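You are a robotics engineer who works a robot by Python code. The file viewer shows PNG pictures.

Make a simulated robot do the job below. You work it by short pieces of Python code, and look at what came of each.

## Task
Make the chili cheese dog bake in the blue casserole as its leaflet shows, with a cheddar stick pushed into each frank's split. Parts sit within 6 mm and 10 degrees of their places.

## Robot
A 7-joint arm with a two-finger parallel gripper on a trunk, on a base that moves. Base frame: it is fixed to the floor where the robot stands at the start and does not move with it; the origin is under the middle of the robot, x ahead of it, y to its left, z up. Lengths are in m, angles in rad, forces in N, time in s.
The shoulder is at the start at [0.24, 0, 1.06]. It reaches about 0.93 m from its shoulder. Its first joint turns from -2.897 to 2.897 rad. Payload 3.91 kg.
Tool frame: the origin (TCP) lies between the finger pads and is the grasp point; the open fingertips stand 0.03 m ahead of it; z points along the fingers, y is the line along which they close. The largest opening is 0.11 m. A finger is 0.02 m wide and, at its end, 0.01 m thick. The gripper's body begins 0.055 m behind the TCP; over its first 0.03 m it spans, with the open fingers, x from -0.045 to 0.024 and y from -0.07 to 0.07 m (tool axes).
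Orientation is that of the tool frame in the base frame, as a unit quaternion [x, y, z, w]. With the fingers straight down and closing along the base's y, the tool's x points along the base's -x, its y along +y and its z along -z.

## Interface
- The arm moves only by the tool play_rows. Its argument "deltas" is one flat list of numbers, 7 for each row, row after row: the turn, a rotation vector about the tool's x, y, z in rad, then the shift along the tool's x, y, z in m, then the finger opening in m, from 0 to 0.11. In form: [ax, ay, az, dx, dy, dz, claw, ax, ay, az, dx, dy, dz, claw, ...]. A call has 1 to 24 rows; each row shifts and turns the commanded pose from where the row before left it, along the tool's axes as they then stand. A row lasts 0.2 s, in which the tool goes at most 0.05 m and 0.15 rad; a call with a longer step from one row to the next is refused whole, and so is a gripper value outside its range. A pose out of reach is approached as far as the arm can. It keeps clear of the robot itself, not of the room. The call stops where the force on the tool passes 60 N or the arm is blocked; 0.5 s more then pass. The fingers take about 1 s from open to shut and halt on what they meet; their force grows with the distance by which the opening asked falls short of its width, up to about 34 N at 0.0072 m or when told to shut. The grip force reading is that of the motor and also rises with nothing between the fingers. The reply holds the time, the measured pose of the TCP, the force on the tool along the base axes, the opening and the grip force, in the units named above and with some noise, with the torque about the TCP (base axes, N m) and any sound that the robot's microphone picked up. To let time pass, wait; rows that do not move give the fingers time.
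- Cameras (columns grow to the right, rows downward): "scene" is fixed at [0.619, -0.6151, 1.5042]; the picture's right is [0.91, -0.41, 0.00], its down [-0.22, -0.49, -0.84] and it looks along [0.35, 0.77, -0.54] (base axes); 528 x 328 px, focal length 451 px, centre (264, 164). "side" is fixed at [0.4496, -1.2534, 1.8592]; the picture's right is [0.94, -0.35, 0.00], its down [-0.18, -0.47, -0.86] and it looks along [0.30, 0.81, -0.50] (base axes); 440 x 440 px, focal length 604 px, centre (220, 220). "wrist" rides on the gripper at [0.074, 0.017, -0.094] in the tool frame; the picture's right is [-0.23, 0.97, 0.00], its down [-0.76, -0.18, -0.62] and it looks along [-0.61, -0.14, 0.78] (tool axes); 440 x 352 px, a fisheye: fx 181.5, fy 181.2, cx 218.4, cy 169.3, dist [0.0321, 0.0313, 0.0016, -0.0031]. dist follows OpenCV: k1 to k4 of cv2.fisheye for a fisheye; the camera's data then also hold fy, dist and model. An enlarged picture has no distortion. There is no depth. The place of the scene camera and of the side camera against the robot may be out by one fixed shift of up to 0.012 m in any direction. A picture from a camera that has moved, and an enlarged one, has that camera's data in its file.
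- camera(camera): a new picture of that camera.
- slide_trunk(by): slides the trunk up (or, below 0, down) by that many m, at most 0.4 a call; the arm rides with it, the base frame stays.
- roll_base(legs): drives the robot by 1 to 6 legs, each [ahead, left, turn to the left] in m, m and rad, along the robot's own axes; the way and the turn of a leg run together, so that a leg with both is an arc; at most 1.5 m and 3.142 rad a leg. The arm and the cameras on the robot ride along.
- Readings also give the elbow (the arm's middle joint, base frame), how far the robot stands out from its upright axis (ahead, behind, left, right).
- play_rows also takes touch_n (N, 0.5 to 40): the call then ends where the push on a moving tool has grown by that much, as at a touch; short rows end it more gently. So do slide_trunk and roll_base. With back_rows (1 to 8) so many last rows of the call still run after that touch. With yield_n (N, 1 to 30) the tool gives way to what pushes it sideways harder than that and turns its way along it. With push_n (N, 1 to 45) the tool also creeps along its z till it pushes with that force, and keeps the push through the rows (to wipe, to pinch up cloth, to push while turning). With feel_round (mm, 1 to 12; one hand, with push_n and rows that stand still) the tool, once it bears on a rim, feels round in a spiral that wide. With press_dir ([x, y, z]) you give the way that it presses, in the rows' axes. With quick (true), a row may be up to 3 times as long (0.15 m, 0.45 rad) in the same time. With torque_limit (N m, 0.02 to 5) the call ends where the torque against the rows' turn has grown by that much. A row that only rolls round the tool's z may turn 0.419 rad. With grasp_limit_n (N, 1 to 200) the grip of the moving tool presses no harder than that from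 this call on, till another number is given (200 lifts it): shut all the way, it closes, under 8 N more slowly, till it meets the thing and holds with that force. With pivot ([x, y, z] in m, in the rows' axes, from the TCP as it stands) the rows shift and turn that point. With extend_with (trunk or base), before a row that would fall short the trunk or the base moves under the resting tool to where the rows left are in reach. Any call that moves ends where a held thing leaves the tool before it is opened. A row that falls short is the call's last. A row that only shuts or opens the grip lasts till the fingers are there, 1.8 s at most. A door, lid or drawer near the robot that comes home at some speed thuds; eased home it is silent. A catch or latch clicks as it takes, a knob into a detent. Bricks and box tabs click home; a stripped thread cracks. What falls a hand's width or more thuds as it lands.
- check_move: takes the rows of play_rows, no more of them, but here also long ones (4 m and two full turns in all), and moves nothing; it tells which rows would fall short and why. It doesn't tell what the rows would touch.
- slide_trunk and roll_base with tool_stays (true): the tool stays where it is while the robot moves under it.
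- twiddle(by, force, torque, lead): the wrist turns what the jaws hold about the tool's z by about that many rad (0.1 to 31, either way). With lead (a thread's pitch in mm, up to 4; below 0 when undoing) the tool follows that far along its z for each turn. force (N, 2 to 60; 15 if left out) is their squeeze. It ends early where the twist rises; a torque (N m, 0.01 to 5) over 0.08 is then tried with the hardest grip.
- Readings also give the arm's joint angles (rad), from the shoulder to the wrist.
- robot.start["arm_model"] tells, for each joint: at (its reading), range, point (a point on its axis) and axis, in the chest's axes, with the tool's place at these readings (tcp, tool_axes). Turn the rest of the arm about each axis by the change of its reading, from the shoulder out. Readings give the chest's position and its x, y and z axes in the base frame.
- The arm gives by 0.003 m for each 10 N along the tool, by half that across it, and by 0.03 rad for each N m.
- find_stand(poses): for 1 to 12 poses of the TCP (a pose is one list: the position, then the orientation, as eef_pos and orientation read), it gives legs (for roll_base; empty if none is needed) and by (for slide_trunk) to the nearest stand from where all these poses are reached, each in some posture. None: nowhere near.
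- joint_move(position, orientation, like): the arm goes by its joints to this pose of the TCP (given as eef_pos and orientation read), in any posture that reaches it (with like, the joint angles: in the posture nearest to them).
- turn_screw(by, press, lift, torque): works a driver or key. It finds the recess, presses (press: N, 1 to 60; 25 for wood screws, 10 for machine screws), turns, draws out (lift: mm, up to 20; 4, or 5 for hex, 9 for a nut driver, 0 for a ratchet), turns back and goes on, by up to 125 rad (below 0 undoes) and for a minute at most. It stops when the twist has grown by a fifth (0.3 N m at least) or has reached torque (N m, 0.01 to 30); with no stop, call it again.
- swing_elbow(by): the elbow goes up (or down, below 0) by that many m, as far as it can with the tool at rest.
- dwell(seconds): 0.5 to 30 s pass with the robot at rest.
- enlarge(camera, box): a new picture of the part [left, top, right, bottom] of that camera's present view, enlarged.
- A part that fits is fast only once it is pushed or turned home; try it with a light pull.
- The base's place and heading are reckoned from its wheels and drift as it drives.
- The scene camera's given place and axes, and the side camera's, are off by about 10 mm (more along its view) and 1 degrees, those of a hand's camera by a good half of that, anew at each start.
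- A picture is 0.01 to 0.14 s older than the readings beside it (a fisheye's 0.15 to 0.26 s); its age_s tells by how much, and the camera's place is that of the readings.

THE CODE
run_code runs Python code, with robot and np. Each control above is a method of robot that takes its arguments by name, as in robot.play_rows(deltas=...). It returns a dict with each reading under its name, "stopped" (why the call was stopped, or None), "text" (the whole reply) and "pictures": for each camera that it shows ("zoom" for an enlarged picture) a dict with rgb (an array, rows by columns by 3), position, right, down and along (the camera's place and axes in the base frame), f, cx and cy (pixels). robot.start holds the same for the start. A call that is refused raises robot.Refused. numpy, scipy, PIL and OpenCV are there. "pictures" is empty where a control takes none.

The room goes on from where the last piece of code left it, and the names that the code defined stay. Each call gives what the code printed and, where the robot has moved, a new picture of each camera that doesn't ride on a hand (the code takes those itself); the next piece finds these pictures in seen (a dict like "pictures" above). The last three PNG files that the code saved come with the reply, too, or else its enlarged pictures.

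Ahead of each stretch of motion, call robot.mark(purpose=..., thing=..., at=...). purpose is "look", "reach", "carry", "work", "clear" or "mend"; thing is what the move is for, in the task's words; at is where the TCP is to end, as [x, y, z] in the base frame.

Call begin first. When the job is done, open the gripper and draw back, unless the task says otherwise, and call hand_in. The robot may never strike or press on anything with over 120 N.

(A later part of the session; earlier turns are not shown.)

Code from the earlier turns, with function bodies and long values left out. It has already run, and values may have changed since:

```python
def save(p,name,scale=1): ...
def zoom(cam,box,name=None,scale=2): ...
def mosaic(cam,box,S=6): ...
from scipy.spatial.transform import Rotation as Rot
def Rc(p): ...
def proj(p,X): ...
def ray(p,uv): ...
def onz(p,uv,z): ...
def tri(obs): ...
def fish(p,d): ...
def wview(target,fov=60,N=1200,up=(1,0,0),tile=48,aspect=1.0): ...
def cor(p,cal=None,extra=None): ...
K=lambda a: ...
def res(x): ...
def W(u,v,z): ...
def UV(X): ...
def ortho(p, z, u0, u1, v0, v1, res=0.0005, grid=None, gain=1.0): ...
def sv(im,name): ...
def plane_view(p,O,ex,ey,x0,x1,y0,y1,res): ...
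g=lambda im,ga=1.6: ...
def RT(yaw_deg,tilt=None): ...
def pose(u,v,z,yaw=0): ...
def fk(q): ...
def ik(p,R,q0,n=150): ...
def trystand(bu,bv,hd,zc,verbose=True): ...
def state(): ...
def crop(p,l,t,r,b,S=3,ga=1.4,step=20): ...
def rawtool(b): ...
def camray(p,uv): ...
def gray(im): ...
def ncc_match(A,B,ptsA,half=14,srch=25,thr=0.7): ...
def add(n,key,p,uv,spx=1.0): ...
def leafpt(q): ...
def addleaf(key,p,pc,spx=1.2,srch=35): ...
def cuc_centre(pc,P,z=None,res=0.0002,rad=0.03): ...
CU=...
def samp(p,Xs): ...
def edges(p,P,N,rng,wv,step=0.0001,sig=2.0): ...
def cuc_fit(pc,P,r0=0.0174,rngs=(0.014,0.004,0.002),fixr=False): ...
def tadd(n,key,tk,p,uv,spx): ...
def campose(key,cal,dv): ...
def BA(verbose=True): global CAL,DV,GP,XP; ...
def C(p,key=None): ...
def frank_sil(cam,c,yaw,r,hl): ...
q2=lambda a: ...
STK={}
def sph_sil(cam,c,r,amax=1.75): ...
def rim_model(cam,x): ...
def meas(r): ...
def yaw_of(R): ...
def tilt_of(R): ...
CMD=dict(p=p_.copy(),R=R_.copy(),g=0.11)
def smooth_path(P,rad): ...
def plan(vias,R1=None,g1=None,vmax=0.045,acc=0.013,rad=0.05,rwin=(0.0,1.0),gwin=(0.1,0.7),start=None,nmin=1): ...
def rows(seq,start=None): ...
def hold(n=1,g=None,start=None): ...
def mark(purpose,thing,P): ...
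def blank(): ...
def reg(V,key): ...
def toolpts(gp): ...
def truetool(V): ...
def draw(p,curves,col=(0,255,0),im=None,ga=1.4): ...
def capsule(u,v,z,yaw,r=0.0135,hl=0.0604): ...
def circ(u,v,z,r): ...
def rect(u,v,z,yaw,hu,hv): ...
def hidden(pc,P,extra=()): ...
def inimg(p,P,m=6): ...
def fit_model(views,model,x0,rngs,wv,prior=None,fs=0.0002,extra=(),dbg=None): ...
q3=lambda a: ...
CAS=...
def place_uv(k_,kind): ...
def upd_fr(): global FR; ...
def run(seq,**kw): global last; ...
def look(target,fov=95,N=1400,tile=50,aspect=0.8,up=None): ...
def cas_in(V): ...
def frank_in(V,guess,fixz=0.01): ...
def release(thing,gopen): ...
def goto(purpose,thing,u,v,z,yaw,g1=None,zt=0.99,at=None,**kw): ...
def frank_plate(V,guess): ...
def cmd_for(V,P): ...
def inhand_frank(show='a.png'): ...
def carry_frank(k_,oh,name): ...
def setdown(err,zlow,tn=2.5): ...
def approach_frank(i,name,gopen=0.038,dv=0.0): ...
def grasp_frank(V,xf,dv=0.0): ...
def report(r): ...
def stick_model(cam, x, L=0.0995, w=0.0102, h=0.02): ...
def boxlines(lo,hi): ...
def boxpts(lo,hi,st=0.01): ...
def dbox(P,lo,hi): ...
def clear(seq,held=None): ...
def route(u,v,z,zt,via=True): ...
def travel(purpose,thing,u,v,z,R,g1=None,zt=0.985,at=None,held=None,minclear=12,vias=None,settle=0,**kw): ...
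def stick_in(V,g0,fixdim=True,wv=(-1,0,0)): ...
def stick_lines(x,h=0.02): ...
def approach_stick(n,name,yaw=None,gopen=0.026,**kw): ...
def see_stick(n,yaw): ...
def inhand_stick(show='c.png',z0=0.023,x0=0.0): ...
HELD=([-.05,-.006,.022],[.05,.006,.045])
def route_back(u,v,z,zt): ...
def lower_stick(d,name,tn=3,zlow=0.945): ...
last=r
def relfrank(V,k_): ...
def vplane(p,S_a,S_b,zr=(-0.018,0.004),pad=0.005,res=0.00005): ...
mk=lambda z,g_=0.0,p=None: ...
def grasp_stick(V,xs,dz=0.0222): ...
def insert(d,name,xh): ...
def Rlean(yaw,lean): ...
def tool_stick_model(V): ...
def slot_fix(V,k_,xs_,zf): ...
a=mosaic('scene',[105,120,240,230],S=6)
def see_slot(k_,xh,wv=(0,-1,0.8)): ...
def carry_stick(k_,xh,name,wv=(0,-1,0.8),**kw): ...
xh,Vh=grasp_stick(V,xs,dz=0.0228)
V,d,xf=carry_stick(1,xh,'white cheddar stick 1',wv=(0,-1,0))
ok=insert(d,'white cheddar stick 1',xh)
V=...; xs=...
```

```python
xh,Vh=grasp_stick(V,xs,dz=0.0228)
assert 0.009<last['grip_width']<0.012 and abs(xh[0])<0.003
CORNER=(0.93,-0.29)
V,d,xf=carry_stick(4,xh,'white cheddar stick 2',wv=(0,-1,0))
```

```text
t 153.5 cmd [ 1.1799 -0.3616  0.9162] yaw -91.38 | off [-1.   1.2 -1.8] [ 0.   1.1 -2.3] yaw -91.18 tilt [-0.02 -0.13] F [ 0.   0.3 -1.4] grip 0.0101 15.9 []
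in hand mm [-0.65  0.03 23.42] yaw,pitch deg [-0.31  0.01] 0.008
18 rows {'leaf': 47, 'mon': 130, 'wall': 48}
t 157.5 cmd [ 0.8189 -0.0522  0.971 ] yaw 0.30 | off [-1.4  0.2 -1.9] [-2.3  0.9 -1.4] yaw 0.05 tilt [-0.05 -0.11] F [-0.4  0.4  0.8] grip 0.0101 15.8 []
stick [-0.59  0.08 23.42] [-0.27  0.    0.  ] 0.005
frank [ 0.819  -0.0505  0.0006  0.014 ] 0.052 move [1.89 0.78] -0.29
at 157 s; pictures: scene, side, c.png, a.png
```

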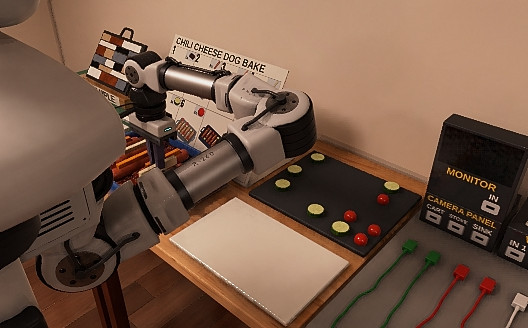

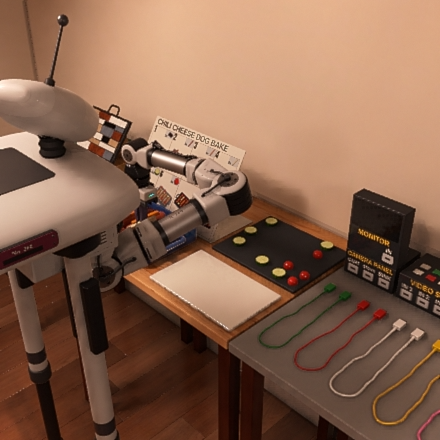

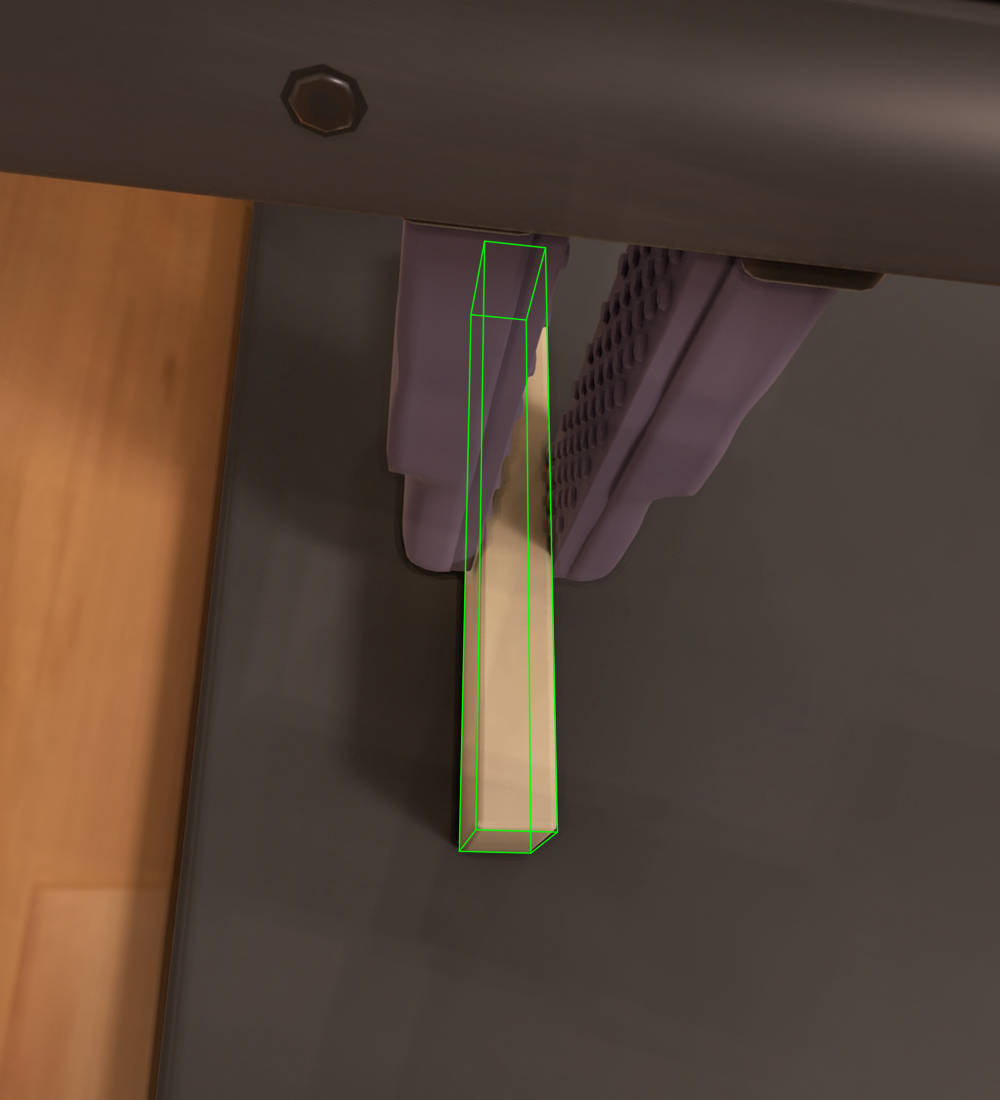

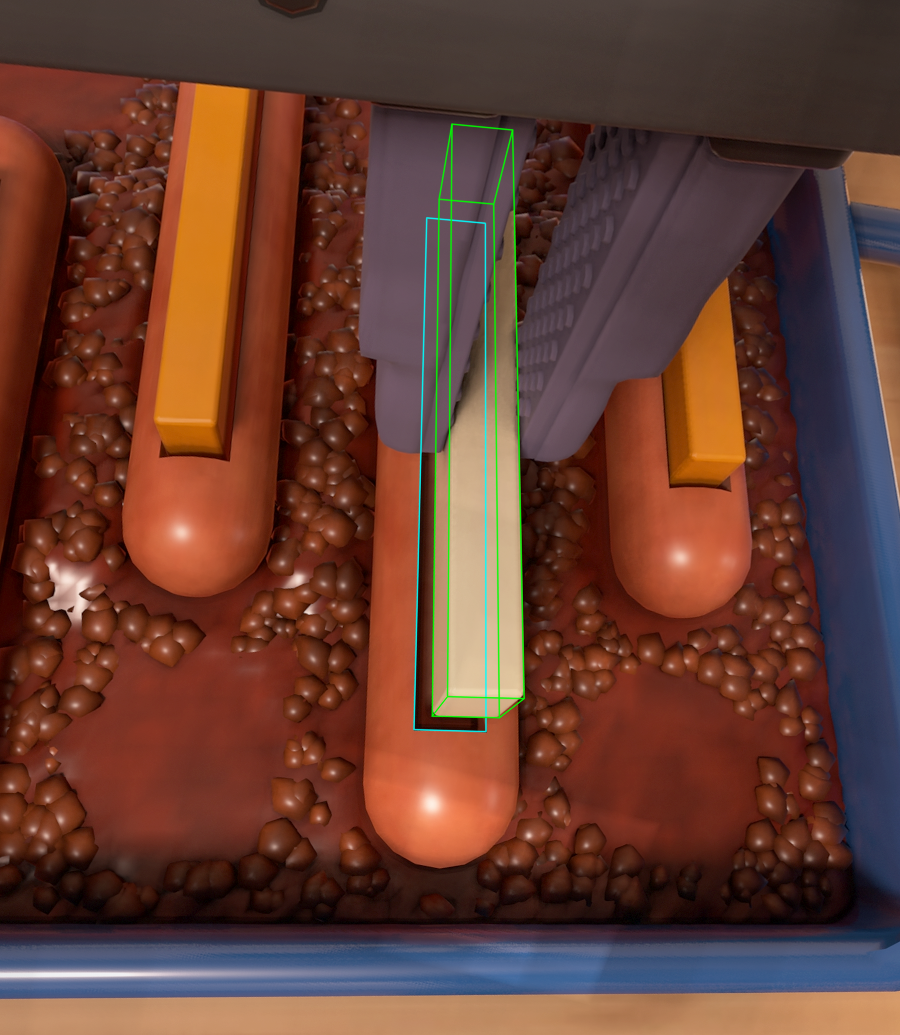

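```python
ok=insert(d,'white cheddar stick 2',xh)
if ok: release('white cheddar stick 2',0.024)
CHP=np.array(last['chest position']); CHR=np.array(last['chest axes'])
print(CHR)
CHR=Rot.from_rotvec([0,0,0.403]).as_matrix()
def forearm_clear(p,R):
    q,e,P=ik(CHR.T@(p-CHP),CHR.T@R,np.array(last['joint angles']),n=60); wr=CHR@P[5]+CHP; el=CHR@P[3]+CHP
    Pp=UV(wr+np.linspace(0,1,20)[:,None]*(el-wr)); e_=np.array([1.125-0.975,1.123-0.86]); L=np.linalg.norm(e_); e_/=L; rel=np.c_[Pp[:,0]-0.975,Pp[:,2]-0.86]
    return round(1e3*(dbox(np.c_[rel@e_,Pp[:,1],rel@[e_[1],-e_[0]]],[0,-0.182,-0.003],[L,0.234,0.004]).min()-0.055)),round(e,4),np.round(q,2)
def Rpitch(yaw,pitch):  # lean toward the camera side
    R=RT(yaw); return R@Rot.from_rotvec([0,np.radians(-pitch)*-1,0]).as_matrix()
print(tilt_of(Rpitch(0,10)))
CUP={n:UV(XP[n]) for n in CU}
sv0=dict(CMD)
for n,yaw,pt in [('c4',0,0),('c4',20,0),('c6',0,0),('c6',90,0),('c6',90,10),('c6',75,12),('c6',60,14),('c2',0,0),('c2',25,0),('c2',45,0),('c3',0,0)]:
    R=Rpitch(yaw,pt); tip=W(CUP[n][0],CUP[n][1],0.8765); G=tip-R[:,2]*0.03
    CMD.update(p=G-R[:,2]*0.07,R=R); sq=[dict(p=G-R[:,2]*h_,R=R,g=0.05) for h_ in (0.07,0.05,0.03,0.015,0)]
    print(n,yaw,pt,np.round(tilt_of(R),1),clear(sq),forearm_clear(G,R)); CMD.update(sv0)
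```

```text
t 159.7 cmd [ 0.8208 -0.0514  0.9475] yaw 0.01 | off [-1.3  1.4  0.9] [-1.4  0.8 -0.9] yaw 0.17 tilt [ 0.02 -0.03] F [0.8 0.6 1.2] grip 0.0101 15.5 ['stopped in row 9: the force on the tool changed by as much as was asked; the commanded pos']
stop z 0.9475 expected 0.9479 True
t 160.3 cmd [ 0.8208 -0.0514  0.9475] yaw 0.01 | off [-1.3  1.3  0.8] [-1.4  0.8 -1. ] yaw 0.17 tilt [ 0.02 -0.04] F [-0.1  0.  -0.4] grip 0.0242 0.0 ['mean force: [0.07, -0.07, 0.34]']
[[ 0.9199  0.3922  0.    ]
 [-0.3922  0.9199  0.    ]
 [ 0.      0.      1.    ]]
[-9.9493  0.    ]
c4 0 0 [0. 0.] {'leaf': 18, 'mon': 260, 'wall': 203} (53, np.float64(0.0), array([ 0.77,  1.68, -1.54,  1.73,  1.68, -1.58,  0.95]))
c4 20 0 [0. 0.] {'leaf': 15, 'mon': 261, 'wall': 203} (53, np.float64(0.0), array([ 0.77,  1.68, -1.54,  1.73,  1.68, -1.58,  0.6 ]))
c6 0 0 [0. 0.] {'leaf': 0, 'mon': 260, 'wall': 132} (2, np.float64(0.0), array([ 0.59,  1.66, -1.55,  1.41,  1.65, -1.61,  0.82]))
c6 90 0 [0. 0.] {'leaf': 0, 'mon': 223, 'wall': 131} (2, np.float64(0.0), array([ 0.59,  1.66, -1.55,  1.41,  1.65, -1.61, -0.75]))
c6 90 10 [-0.  -9.9] {'leaf': 0, 'mon': 244, 'wall': 131} (-36, np.float64(0.0), array([ 0.5 ,  1.72, -1.63,  1.38,  1.61, -1.67, -0.71]))
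c6 75 12 [ -3.1 -11.5] {'leaf': 0, 'mon': 256, 'wall': 115} (-48, np.float64(0.0), array([ 0.46,  1.73, -1.66,  1.31,  1.65, -1.71, -0.48]))
c6 60 14 [ -6.9 -12. ] {'leaf': 0, 'mon': 271, 'wall': 94} (-47, np.float64(0.0), array([ 0.42,  1.73, -1.69,  1.23,  1.7 , -1.75, -0.26]))
c2 0 0 [0. 0.] {'leaf': 21, 'mon': 246, 'wall': 44} (26, np.float64(0.0), array([ 0.35,  1.62, -1.51,  0.89,  1.57, -1.65,  0.53]))
c2 25 0 [0. 0.] {'leaf': 23, 'mon': 246, 'wall': 44} (26, np.float64(0.0), array([ 0.35,  1.62, -1.51,  0.89,  1.57, -1.65,  0.09]))
c2 45 0 [0. 0.] {'leaf': 22, 'mon': 239, 'wall': 44} (26, np.float64(0.0), array([ 0.35,  1.62, -1.51,  0.89,  1.57, -1.65, -0.25]))
c3 0 0 [0. 0.] {'leaf': 221, 'mon': 36, 'wall': 29} (216, np.float64(0.0), array([ 0.5 ,  1.6 , -1.44,  0.58,  1.48, -1.67,  0.07]))
at 160 s; pictures: scene, side, a.png
```

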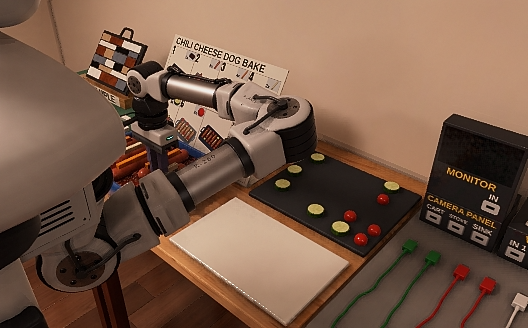

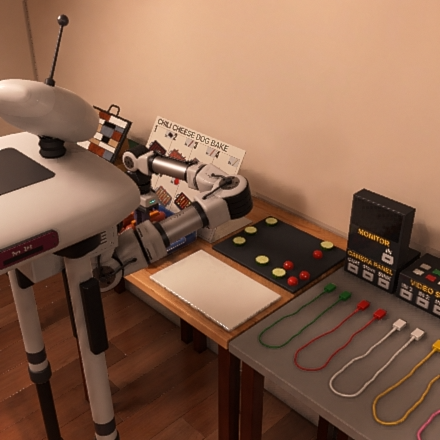

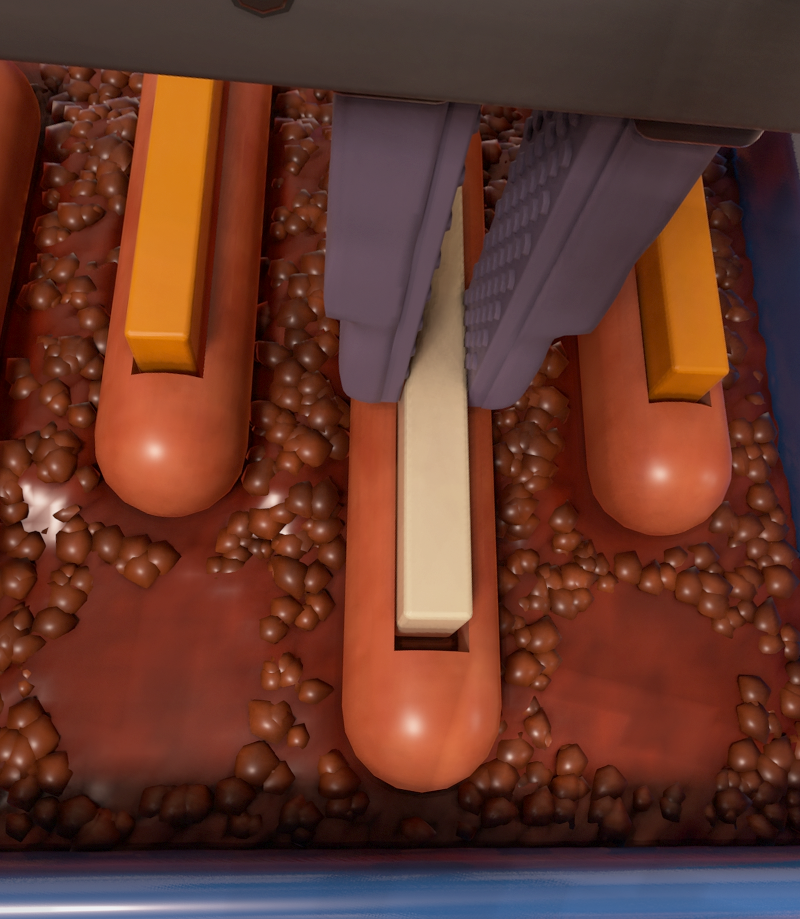

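```python
sv0=dict(CMD)
for n,yaw,pt in [('c6',90,-8),('c6',90,-12),('c6',75,-12),('c6',60,-14),('c4',60,0),('c4',90,0)]:
    R=Rpitch(yaw,pt); tip=W(CUP[n][0],CUP[n][1],0.8765); G=tip-R[:,2]*0.03
    CMD.update(p=G-R[:,2]*0.07,R=R); sq=[dict(p=G-R[:,2]*h_,R=R,g=0.05) for h_ in (0.07,0.05,0.03,0.015,0)]
    print(n,yaw,pt,np.round(tilt_of(R),1),clear(sq),forearm_clear(G,R)); CMD.update(sv0)
def disc(cam,x,r=0.0175):
    an=np.linspace(0,2*np.pi,72,endpoint=False); N=np.stack([np.cos(an),np.sin(an),0*an],1); return W(x[0],x[1],x[2])+r*N,N
def cuc_in(V,g0,rngs=(0.005,0.002,0.001)):
    x,e=fit_model([C(V)],lambda cam,y:disc(cam,[y[0],y[1],g0[2]],y[2]),[g0[0],g0[1],0.0175],rngs,(0,-1,0))
    return np.r_[x[:2],g0[2]],x[2],e
def see_round(P,name='b.png',kind='c',fov=62):
    tp,Rt=meas(last); V=look(W(*P)+0.005*Rt[:,0],fov=fov,N=900,aspect=0.9,tile=44,up=-Rt[:,0]); tp,Rt=truetool(V)
    P=np.array(P,float); P[2]+=0.6*(UV(tp)[2]-UV(CMD['p'])[2])
    if kind=='c': x,r_,e=cuc_in(V,P); cv_=[circ(*x,r_)]
    else:
        y,e=fit_model([C(V)],lambda cam,y:sph_sil(cam,W(y[0],y[1],P[2]),y[2],3.1),[P[0],P[1],0.0133],(0.005,0.002,0.001),(-1,1,0)); x=np.r_[y[:2],P[2]]; r_=y[2]; cv_=[sph_sil(C(V)['position'],W(*x),r_,3.14)[0]]
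    print('seen',x,'r %.4f res %.3f'%(r_,e*1e3),'in tool mm',np.round(1e3*((W(*x)-tp)@Rt),1)); sv(draw(C(V),cv_),name); return V,x
CORNER=(0.93,-0.26)
P=CUP['c1']; travel('reach','cucumber slice 1',P[0]+0.0008,P[1]-0.0012,0.935,RT(0),0.05,zt=0.99,at=W(P[0],P[1],0.906))
V,xc=see_round(P)
a=mosaic('scene',[105,120,240,230],S=6); save(a,'a.png')
```

```text
c6 90 -8 [0. 8.] {'leaf': 25, 'mon': 194, 'wall': 131} (33, np.float64(0.0), array([ 0.65,  1.6 , -1.49,  1.42,  1.69, -1.56, -0.8 ]))
c6 90 -12 [ 0.  11.9] {'leaf': 37, 'mon': 180, 'wall': 131} (49, np.float64(0.0), array([ 0.67,  1.57, -1.46,  1.43,  1.71, -1.54, -0.82]))
c6 75 -12 [ 3.1 11.5] {'leaf': 35, 'mon': 199, 'wall': 137} (49, np.float64(0.0), array([ 0.7 ,  1.56, -1.45,  1.49,  1.66, -1.51, -0.53]))
c6 60 -14 [ 6.9 12. ] {'leaf': 26, 'mon': 214, 'wall': 144} (55, np.float64(0.0), array([ 0.74,  1.54, -1.44,  1.56,  1.6 , -1.46, -0.24]))
c4 60 0 [0. 0.] {'leaf': 26, 'mon': 262, 'wall': 202} (53, np.float64(0.0), array([ 0.77,  1.68, -1.54,  1.73,  1.68, -1.58, -0.1 ]))
c4 90 0 [0. 0.] {'leaf': 29, 'mon': 234, 'wall': 203} (53, np.float64(0.0), array([ 0.77,  1.68, -1.54,  1.73,  1.68, -1.58, -0.62]))
13 rows {'leaf': 85, 'mon': 173, 'wall': 228}
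t 163.4 cmd [ 1.0005 -0.3764  0.935 ] yaw 0.00 | off [ 1.   1.5 -0.1] [0.6 1.9 0. ] yaw 0.34 tilt [-0.01 -0.07] F [0.1 0.9 0.1] grip 0.0501 0.0 []
seen [ 0.9999 -0.3747  0.8829] r 0.0175 res 0.018 in tool mm [ 1.2 -0.2 52.1]
at 163 s; pictures: scene, side, b.png, a.png
```

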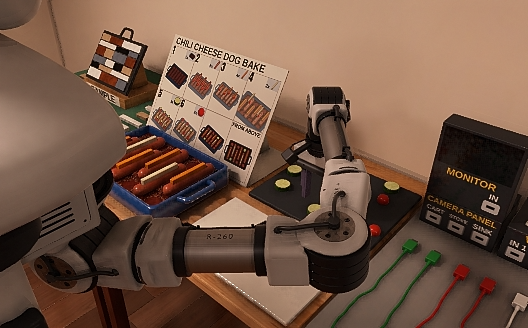

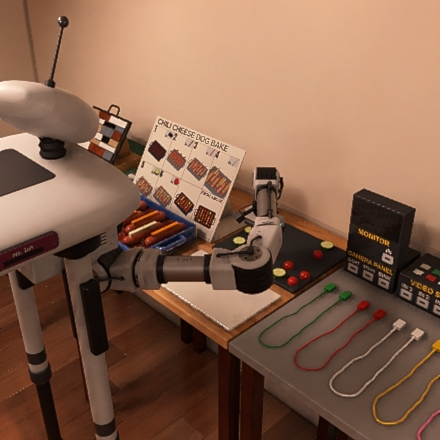

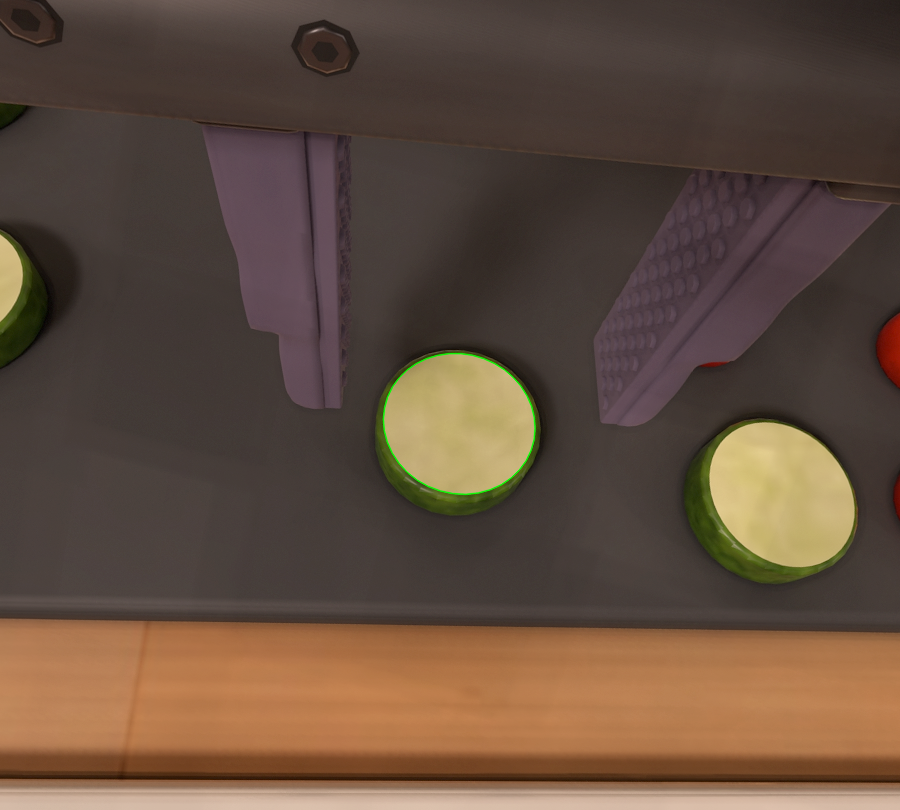

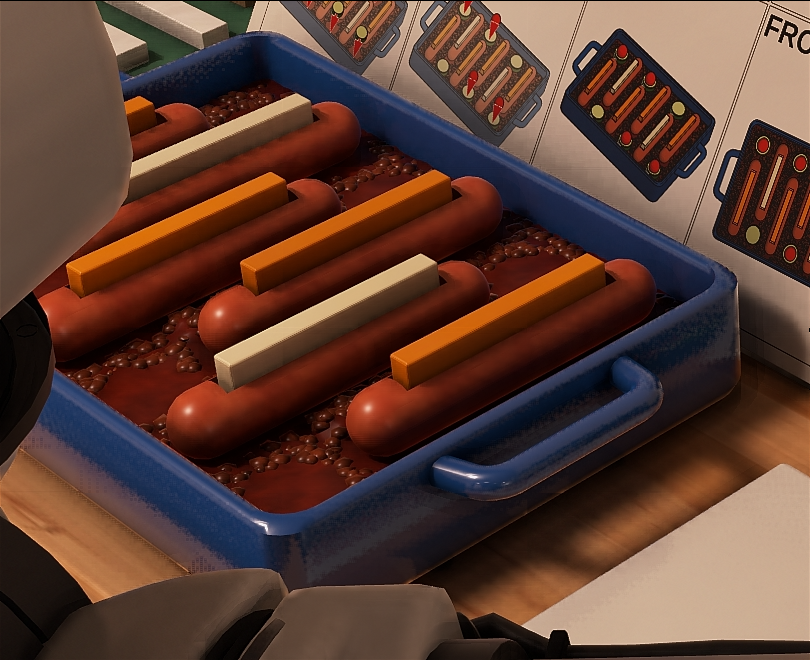

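```python
def grasp_round(V,xc,dz,kind='c',force=12):
    tp,Rt=truetool(V); tip=W(xc[0],xc[1],xc[2]+dz-0.03); c=cmd_for(V,UV(tip-Rt[:,2]*0.03))
    seq=plan([W(*c)],vmax=0.015,acc=0.008); seq+=hold(1,0.0,seq[-1]); run(seq,grasp_limit_n=force)
    V2_,x=see_round([xc[0],xc[1],xc[2]-0.6*(UV(tp)[2]-UV(V['cmd'])[2]) if 'cmd' in V else xc[2]],'c.png',kind); tp,Rt=truetool(V2_); return (W(*x)-tp)@Rt
_look=look
def look(*a,**k): V=_look(*a,**k); V['cmd']=CMD['p'].copy(); return V
V['cmd']=CMD['p'].copy()
def carry_round(k_,oh,name,ztop,kind='c',R=None,zh=0.952,**kw):
    R=RT(np.degrees(CAS[2])) if R is None else R; t=place_uv(k_,'c')
    G=W(t[0]+0.0008,t[1]-0.0012,ztop)-R@oh; gq=UV(G); far=gq[0]>0.85
    vias=kw.pop('vias0',None) or [W(*UV(CMD['p'])[:2],0.995)]
    vias=vias+[W(*((0.925,-0.26) if far else (0.90,-0.26)),0.995),W(gq[0],gq[1],0.995),W(gq[0],gq[1],zh)]
    travel('carry',name,gq[0],gq[1],zh,R,at=G,vias=vias,held=([-.02,-.02,.02],[.02,.02,.036]),rad=[0.04,0.1,0.028],rwin=kw.pop('rwin',(0.12,0.85)),**kw)
    return see_place(k_,oh,kind)
def see_place(k_,oh,kind):
    tp,Rt=meas(last); t=place_uv(k_,'c'); V=look(W(t[0]-0.02,t[1],0.895),fov=95,N=1200,aspect=0.8); tp,Rt=truetool(V); pc=C(V); P=UV(tp+Rt@oh)
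    if kind=='c': x,r_,e=cuc_in(V,P,(0.003,0.0015,0.001)); cv_=circ(*x,r_)
    else:
        y,e=fit_model([pc],lambda cam,y:sph_sil(cam,W(y[0],y[1],P[2]),y[2],3.1),[P[0],P[1],0.0133],(0.003,0.0015,0.001),(-1,1.3,0.3)); x=np.r_[y[:2],P[2]]; r_=y[2]; cv_=sph_sil(pc['position'],W(*x),r_,3.14)[0]
    # locate the view by the neighbouring sticks/franks
    offs=[]
    for j in (k_-1,k_,k_+1):
        if 0<=j<6:
            dbg=[]; f0=np.r_[FRP[j]]
            y,e_=fit_model([pc],lambda cam,y:frank_sil(cam,W(y[0],y[1],f0[2]+0.6*(UV(tp)[2]-UV(CMD['p'])[2])),f0[3],0.0138,0.0606),f0[:2],(0.003,0.0015),(-1,0,0),extra=[([-.021,-.021,.015],[.021,.021,.036])],dbg=dbg)
            if (dbg[0][2][-32:]>0.3).sum()>=6 and e_<0.0004: offs.append(y-f0[:2])
    xc_,ec=cas_in(V); off=np.median(offs,0) if offs else (xc_-CAS)[:2]
    err=x[:2]-off-t
    print('in tool',np.round(1e3*((W(*x)-tp)@Rt),1),'r %.4f res %.3f'%(r_,e*1e3),'frank offs',np.round(1e3*np.array(offs),1).tolist(),'cas',np.round(1e3*(xc_-CAS)[[0,1,5]],1),'err',np.round(1e3*err,1))
    im=draw(pc,[cv_],(255,255,0)); sv(draw(pc,[circ(*(place_uv(j,'c')+off),0.9005,0.0175) for j in range(6)],im=im),'a.png')
    return V,err
# where the franks really lie (scene camera and the wrist views so far)
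FRP=[]
for j in range(6):
    t=place_uv(j,'f'); x,e=fit_model([C(a)],lambda cam,y:frank_sil(cam,W(y[0],y[1],0.9028),y[2],0.0137,0.0606),np.r_[t,CAS[2]],(0.003,0.0015),(-1,0,0)) if j>=2 else (np.r_[t+[[0,-0.0005],[-0.0005,0.0004]][j],[0.008,0.002][j]],0)
    print(j,np.round(1e3*(x[:2]-t),1),round(np.degrees(x[2]),2),round(e*1e3,2)); FRP.append(np.r_[t,0.9028,[0.008,0.002,0.0106,0.0129,0.0006,0.0017][j]])
oh=grasp_round(V,xc,0.0228)
assert 0.035<last['grip_width']<0.042
V,err=carry_round(1,oh,'cucumber slice 1',0.9005)
```

```text
0 [ 0.  -0.5] 0.46 0.0
1 [-0.5  0.4] 0.11 0.0
2 [-0.2 -1.6] 0.71 0.23
3 [-1.6 -3. ] 0.21 0.59
4 [-0.5 -2. ] -0.65 0.6
5 [-0.6 -2.2] -0.1 0.45
t 166.1 cmd [ 0.9993 -0.3766  0.9057] yaw 0.00 | off [-1.3  1.2 -1. ] [-0.4  1.1 -2.4] yaw 0.26 tilt [-0.12 -0.18] F [0.1 0.1 0.7] grip 0.0365 9.8 []
seen [ 0.9998 -0.3757  0.8815] r 0.0175 res 0.015 in tool mm [-0.9 -0.  21.8]
18 rows {'leaf': 103, 'mon': 173, 'wall': 229}
t 170.2 cmd [0.7632 0.0932 0.952 ] yaw 0.30 | off [-3.   1.6  1.3] [-3.5  0.3  0.2] yaw 0.23 tilt [-0.11 -0.12] F [-0.3  0.  -0.4] grip 0.0365 9.8 []
in tool [-1.  -0.1 21.8] r 0.0175 res 0.029 frank offs [[-0.6, -1.5], [-1.8, -0.1]] cas [-0.6 -0.9  0. ] err [-1.4 -0.2]
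at 170 s; pictures: scene, side, c.png, a.png
```

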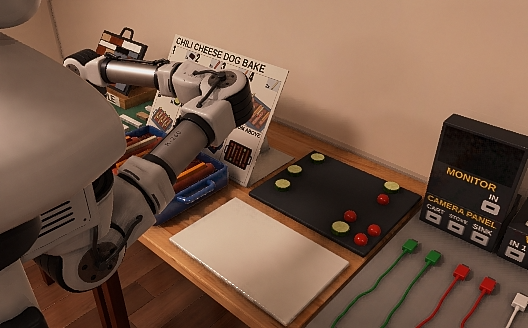

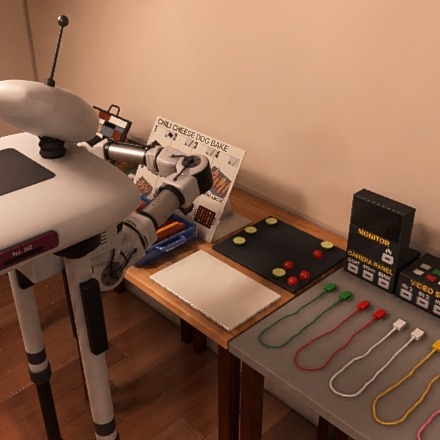

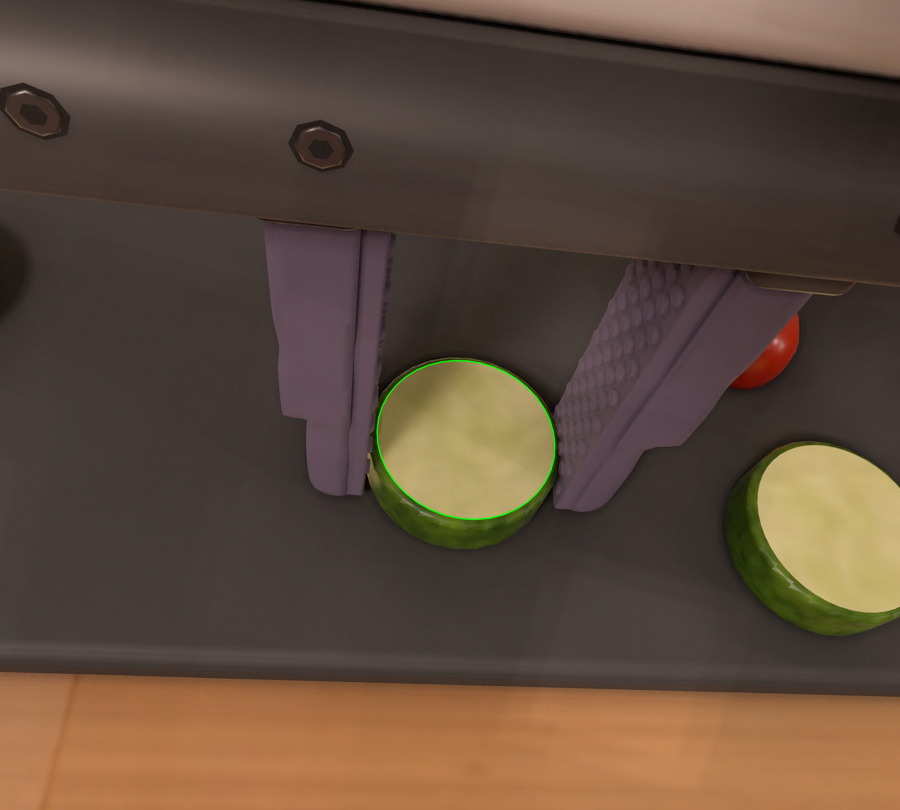

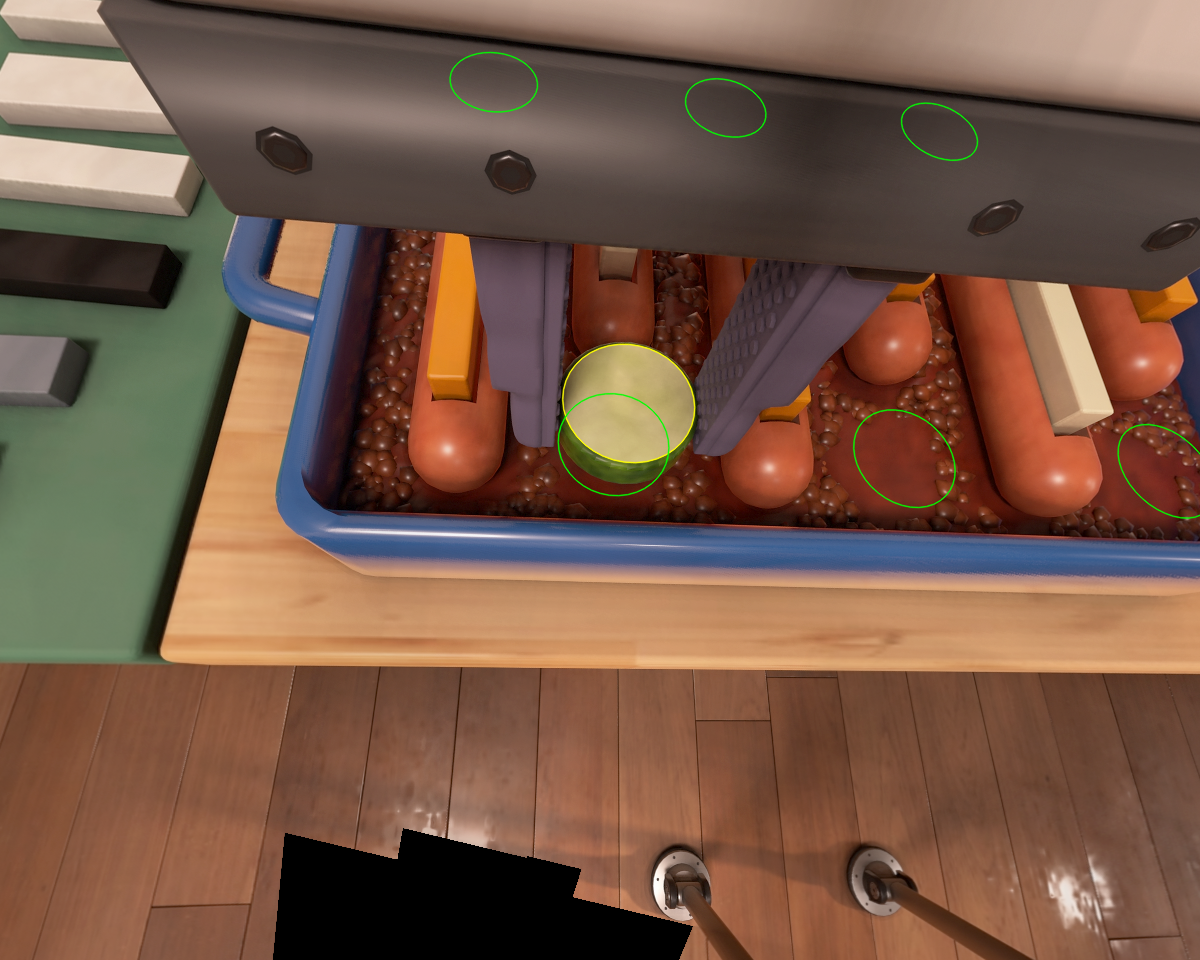

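```python
def setdown(err,zlow,tn=2.5):
    p0=UV(CMD['p']); c=p0[:2]-err
    return run(plan([W(c[0],c[1],p0[2]-0.005),W(c[0],c[1],zlow)],vmax=0.005,acc=0.006,rad=0.002),touch_n=tn)
r=setdown(err,0.917)
V,err=see_place(1,oh,'c')
```

```text
t 172.4 cmd [0.7646 0.0933 0.9227] yaw 0.30 | off [-1.9  1.1 -0.1] [-1.2  0.4  0.1] yaw 0.36 tilt [-0.05 -0.06] F [0.3 0.1 0.8] grip 0.0365 10.1 ['stopped in row 8: the force on the tool changed by as much as was asked; the commanded pos']
in tool [-1.  -0.1 21.8] r 0.0175 res 0.031 frank offs [[0.9, -0.7], [-0.8, 0.3], [-0.2, 0.7]] cas [ 1.1 -0.   0. ] err [ 1.2 -1. ]
at 172 s; pictures: scene, side, a.png
```

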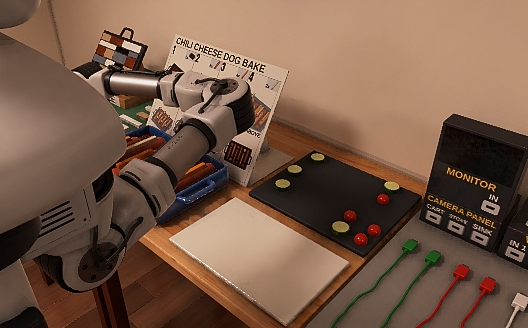

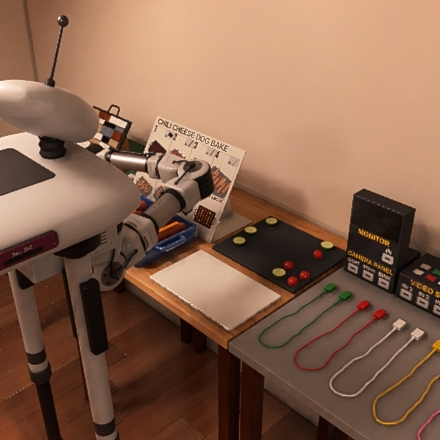

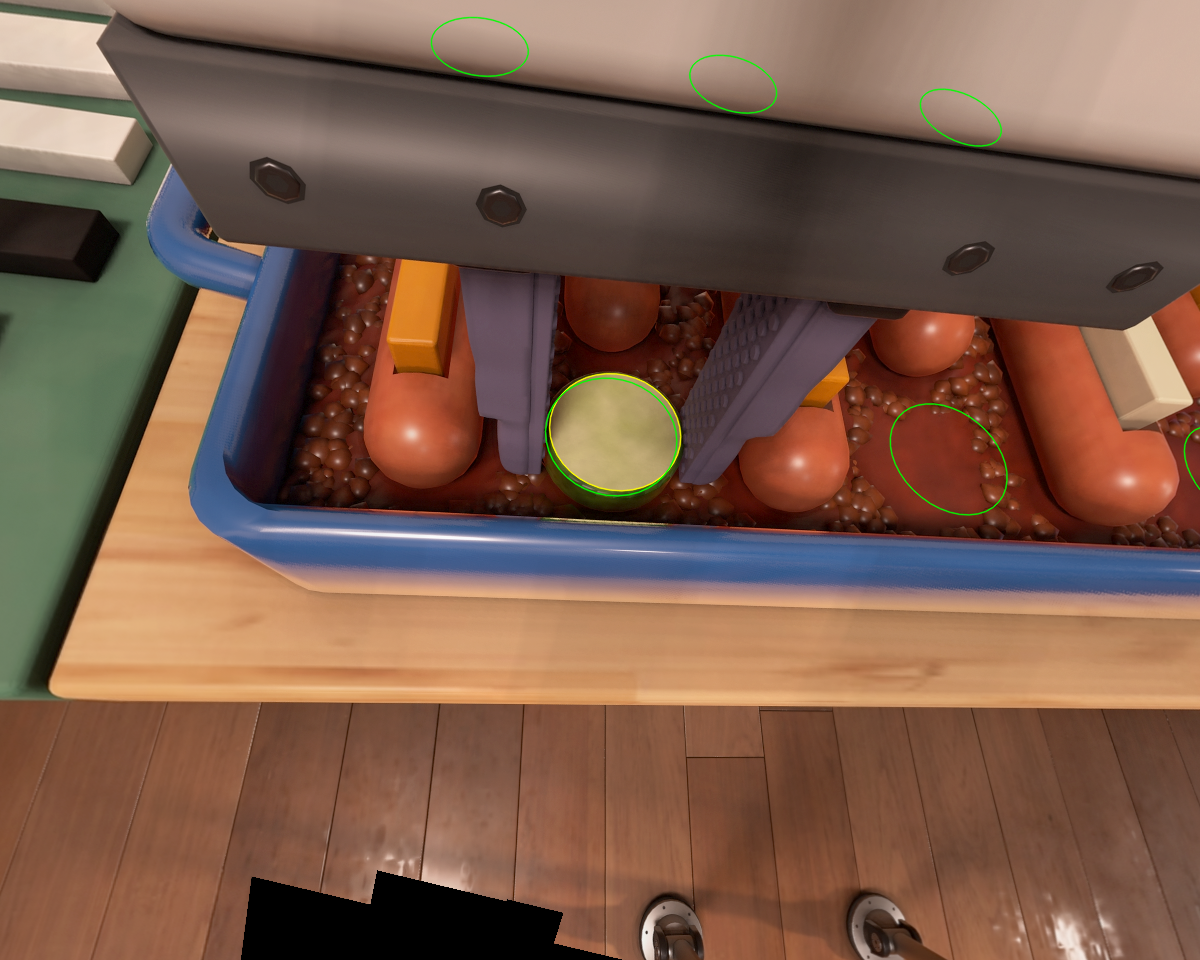

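```python
def approach_round(P,name,R=None,gopen=0.05,kind='c',dz=0.0228,hov=0.029,corner=(0.91,-0.26),vias1=None,**kw):
    R=RT(0) if R is None else R
    G=W(P[0]+0.0006,P[1]-0.0012,P[2]+dz-0.03)-R[:,2]*0.03; H=G-R[:,2]*hov; U=G-R[:,2]*((0.99-G[2])/-R[2,2]); h=UV(H); p0=UV(CMD['p'])
    up0=CMD['p']-CMD['R'][:,2]*((0.995-p0[2])/-CMD['R'][2,2])
    vias=[up0,W(corner[0],corner[1],0.992)]+(vias1 or [])+[U,H]
    kw.setdefault('rad',[0.03,0.1]+[0.05]*len(vias1 or [])+[0.035]); kw.setdefault('rwin',(0.15,0.85))
    travel('reach',name,h[0],h[1],h[2],R,gopen,at=G,vias=vias,**kw)
    return see_round(P,'b.png',kind)
release('cucumber slice 1',0.042)
V,xc=approach_round(CUP['c5'],'cucumber slice 2',RT(-25),0.048)
a=mosaic('scene',[105,120,240,230],S=6); save(a,'a.png')
```

```text
t 173.1 cmd [0.7646 0.0933 0.9227] yaw 0.30 | off [-1.9  1.1 -0.1] [-1.2  0.4  0.1] yaw 0.36 tilt [-0.06 -0.07] F [ 0.8  0.3 -0.1] grip 0.0425 0.1 ['mean force: [-0.06, -0.01, 0.14]']
19 rows {'leaf': 95, 'mon': 134, 'wall': 241}
t 177.3 cmd [ 0.9874 -0.4517  0.9348] yaw -25.00 | off [-0.4  0.8  0.3] [0.5 1.8 1.4] yaw -24.59 tilt [0.2  0.16] F [ 1.2  0.2 -0.3] grip 0.0475 0.0 []
seen [ 0.9864 -0.4493  0.8839] r 0.0172 res 0.012 in tool mm [ 1.7 -0.3 52.4]
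at 177 s; pictures: scene, side, b.png, a.png
```

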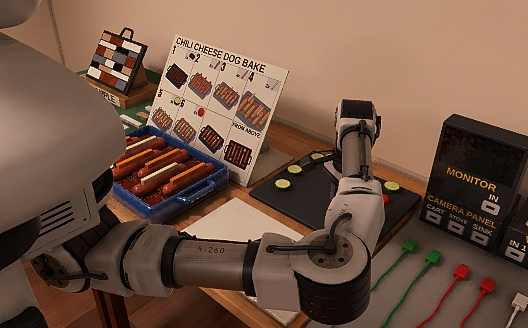

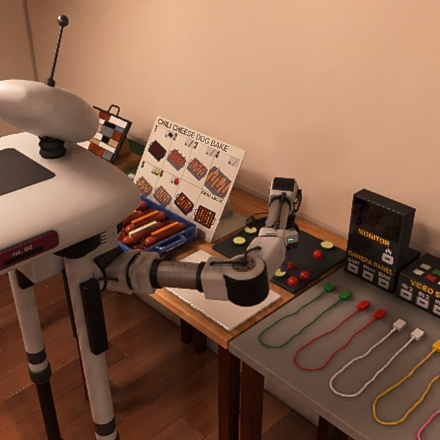

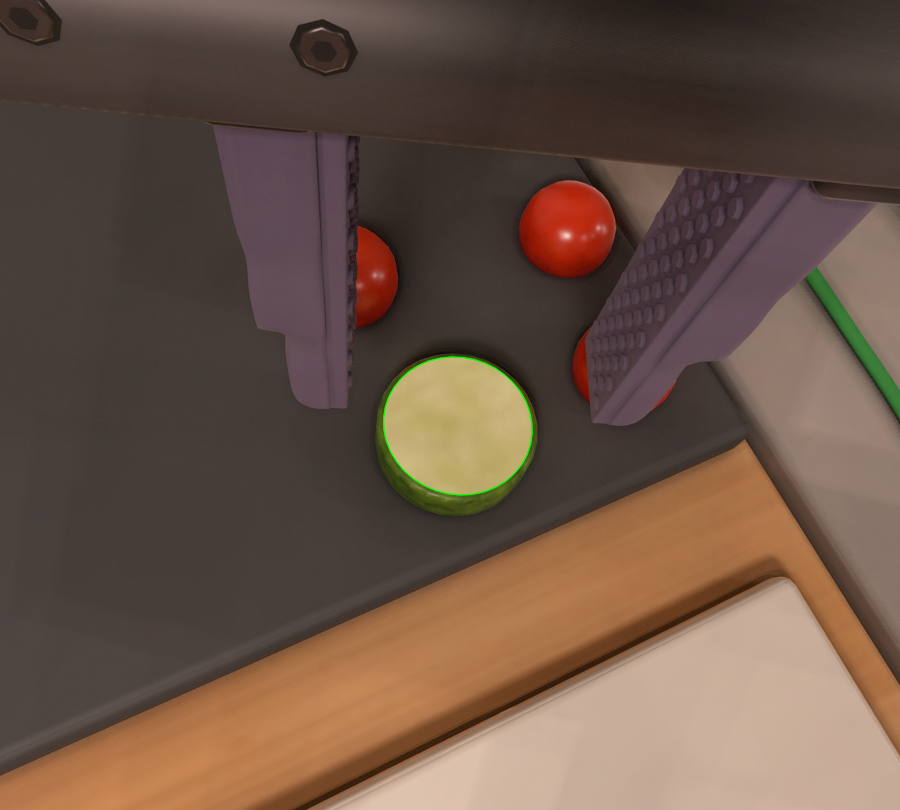

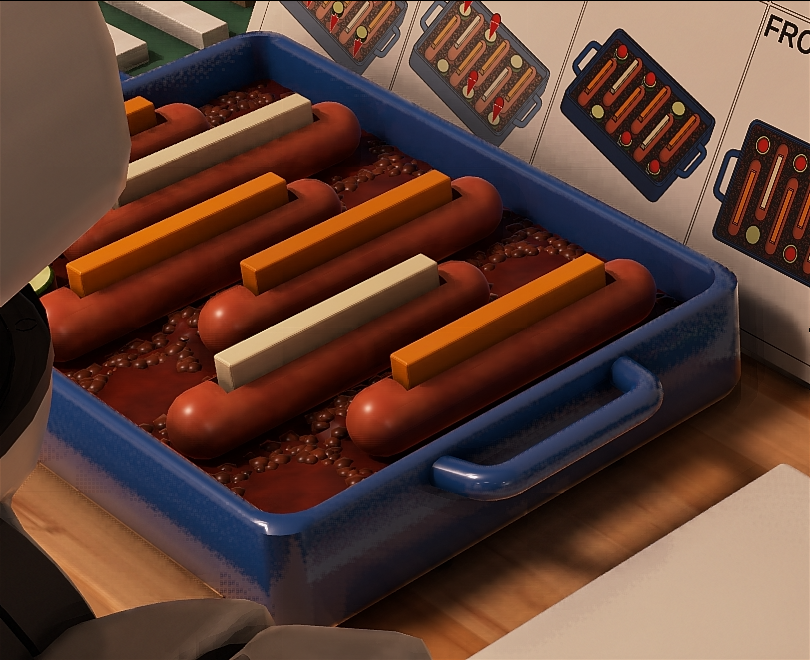

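```python
def cuc_in(V,g0,rngs=(0.005,0.002,0.001)):
    x,e=fit_model([C(V)],lambda cam,y:disc(cam,[y[0],y[1],g0[2]],y[2]),[g0[0],g0[1],0.0175],rngs,(0,-1,0))
    cam=UV(C(V)['position']); P=np.r_[x[:2],g0[2]]; s_=1+0.7*(0.0175/x[2]-1)
    return cam+(P-cam)*s_,x[2]*s_,e
xc,r_,e=cuc_in(V,xc); print(xc,r_)
oh=grasp_round(V,xc,0.0225)
assert 0.035<last['grip_width']<0.042
V,err=carry_round(3,oh,'cucumber slice 2',0.9005)
```

```text
[ 0.9871 -0.4499  0.8819] 0.01740631587594446
t 179.7 cmd [ 0.9865 -0.4518  0.903 ] yaw -25.00 | off [-1.5  0.4 -0.6] [-0.4  0.5 -0.2] yaw -24.67 tilt [0.2  0.11] F [0.  0.1 0.1] grip 0.0368 10.3 []
seen [ 0.9871 -0.4518  0.8824] r 0.0176 res 0.016 in tool mm [-1.1 -0.1 20.4]
17 rows {'leaf': 110, 'mon': 134, 'wall': 242}
t 183.5 cmd [ 0.7635 -0.0037  0.952 ] yaw 0.30 | off [-2.7  1.3  1. ] [-1.9  0.7 -1.2] yaw 0.38 tilt [-0.03  0.06] F [-1.  -0.2 -0.5] grip 0.0368 9.6 []
in tool [-0.9  0.  20. ] r 0.0175 res 0.036 frank offs [[-2.3, -1.4], [-1.5, 0.2]] cas [-1.1  3.2  0.2] err [0.6 0.1]
at 184 s; pictures: scene, side, c.png, a.png
```

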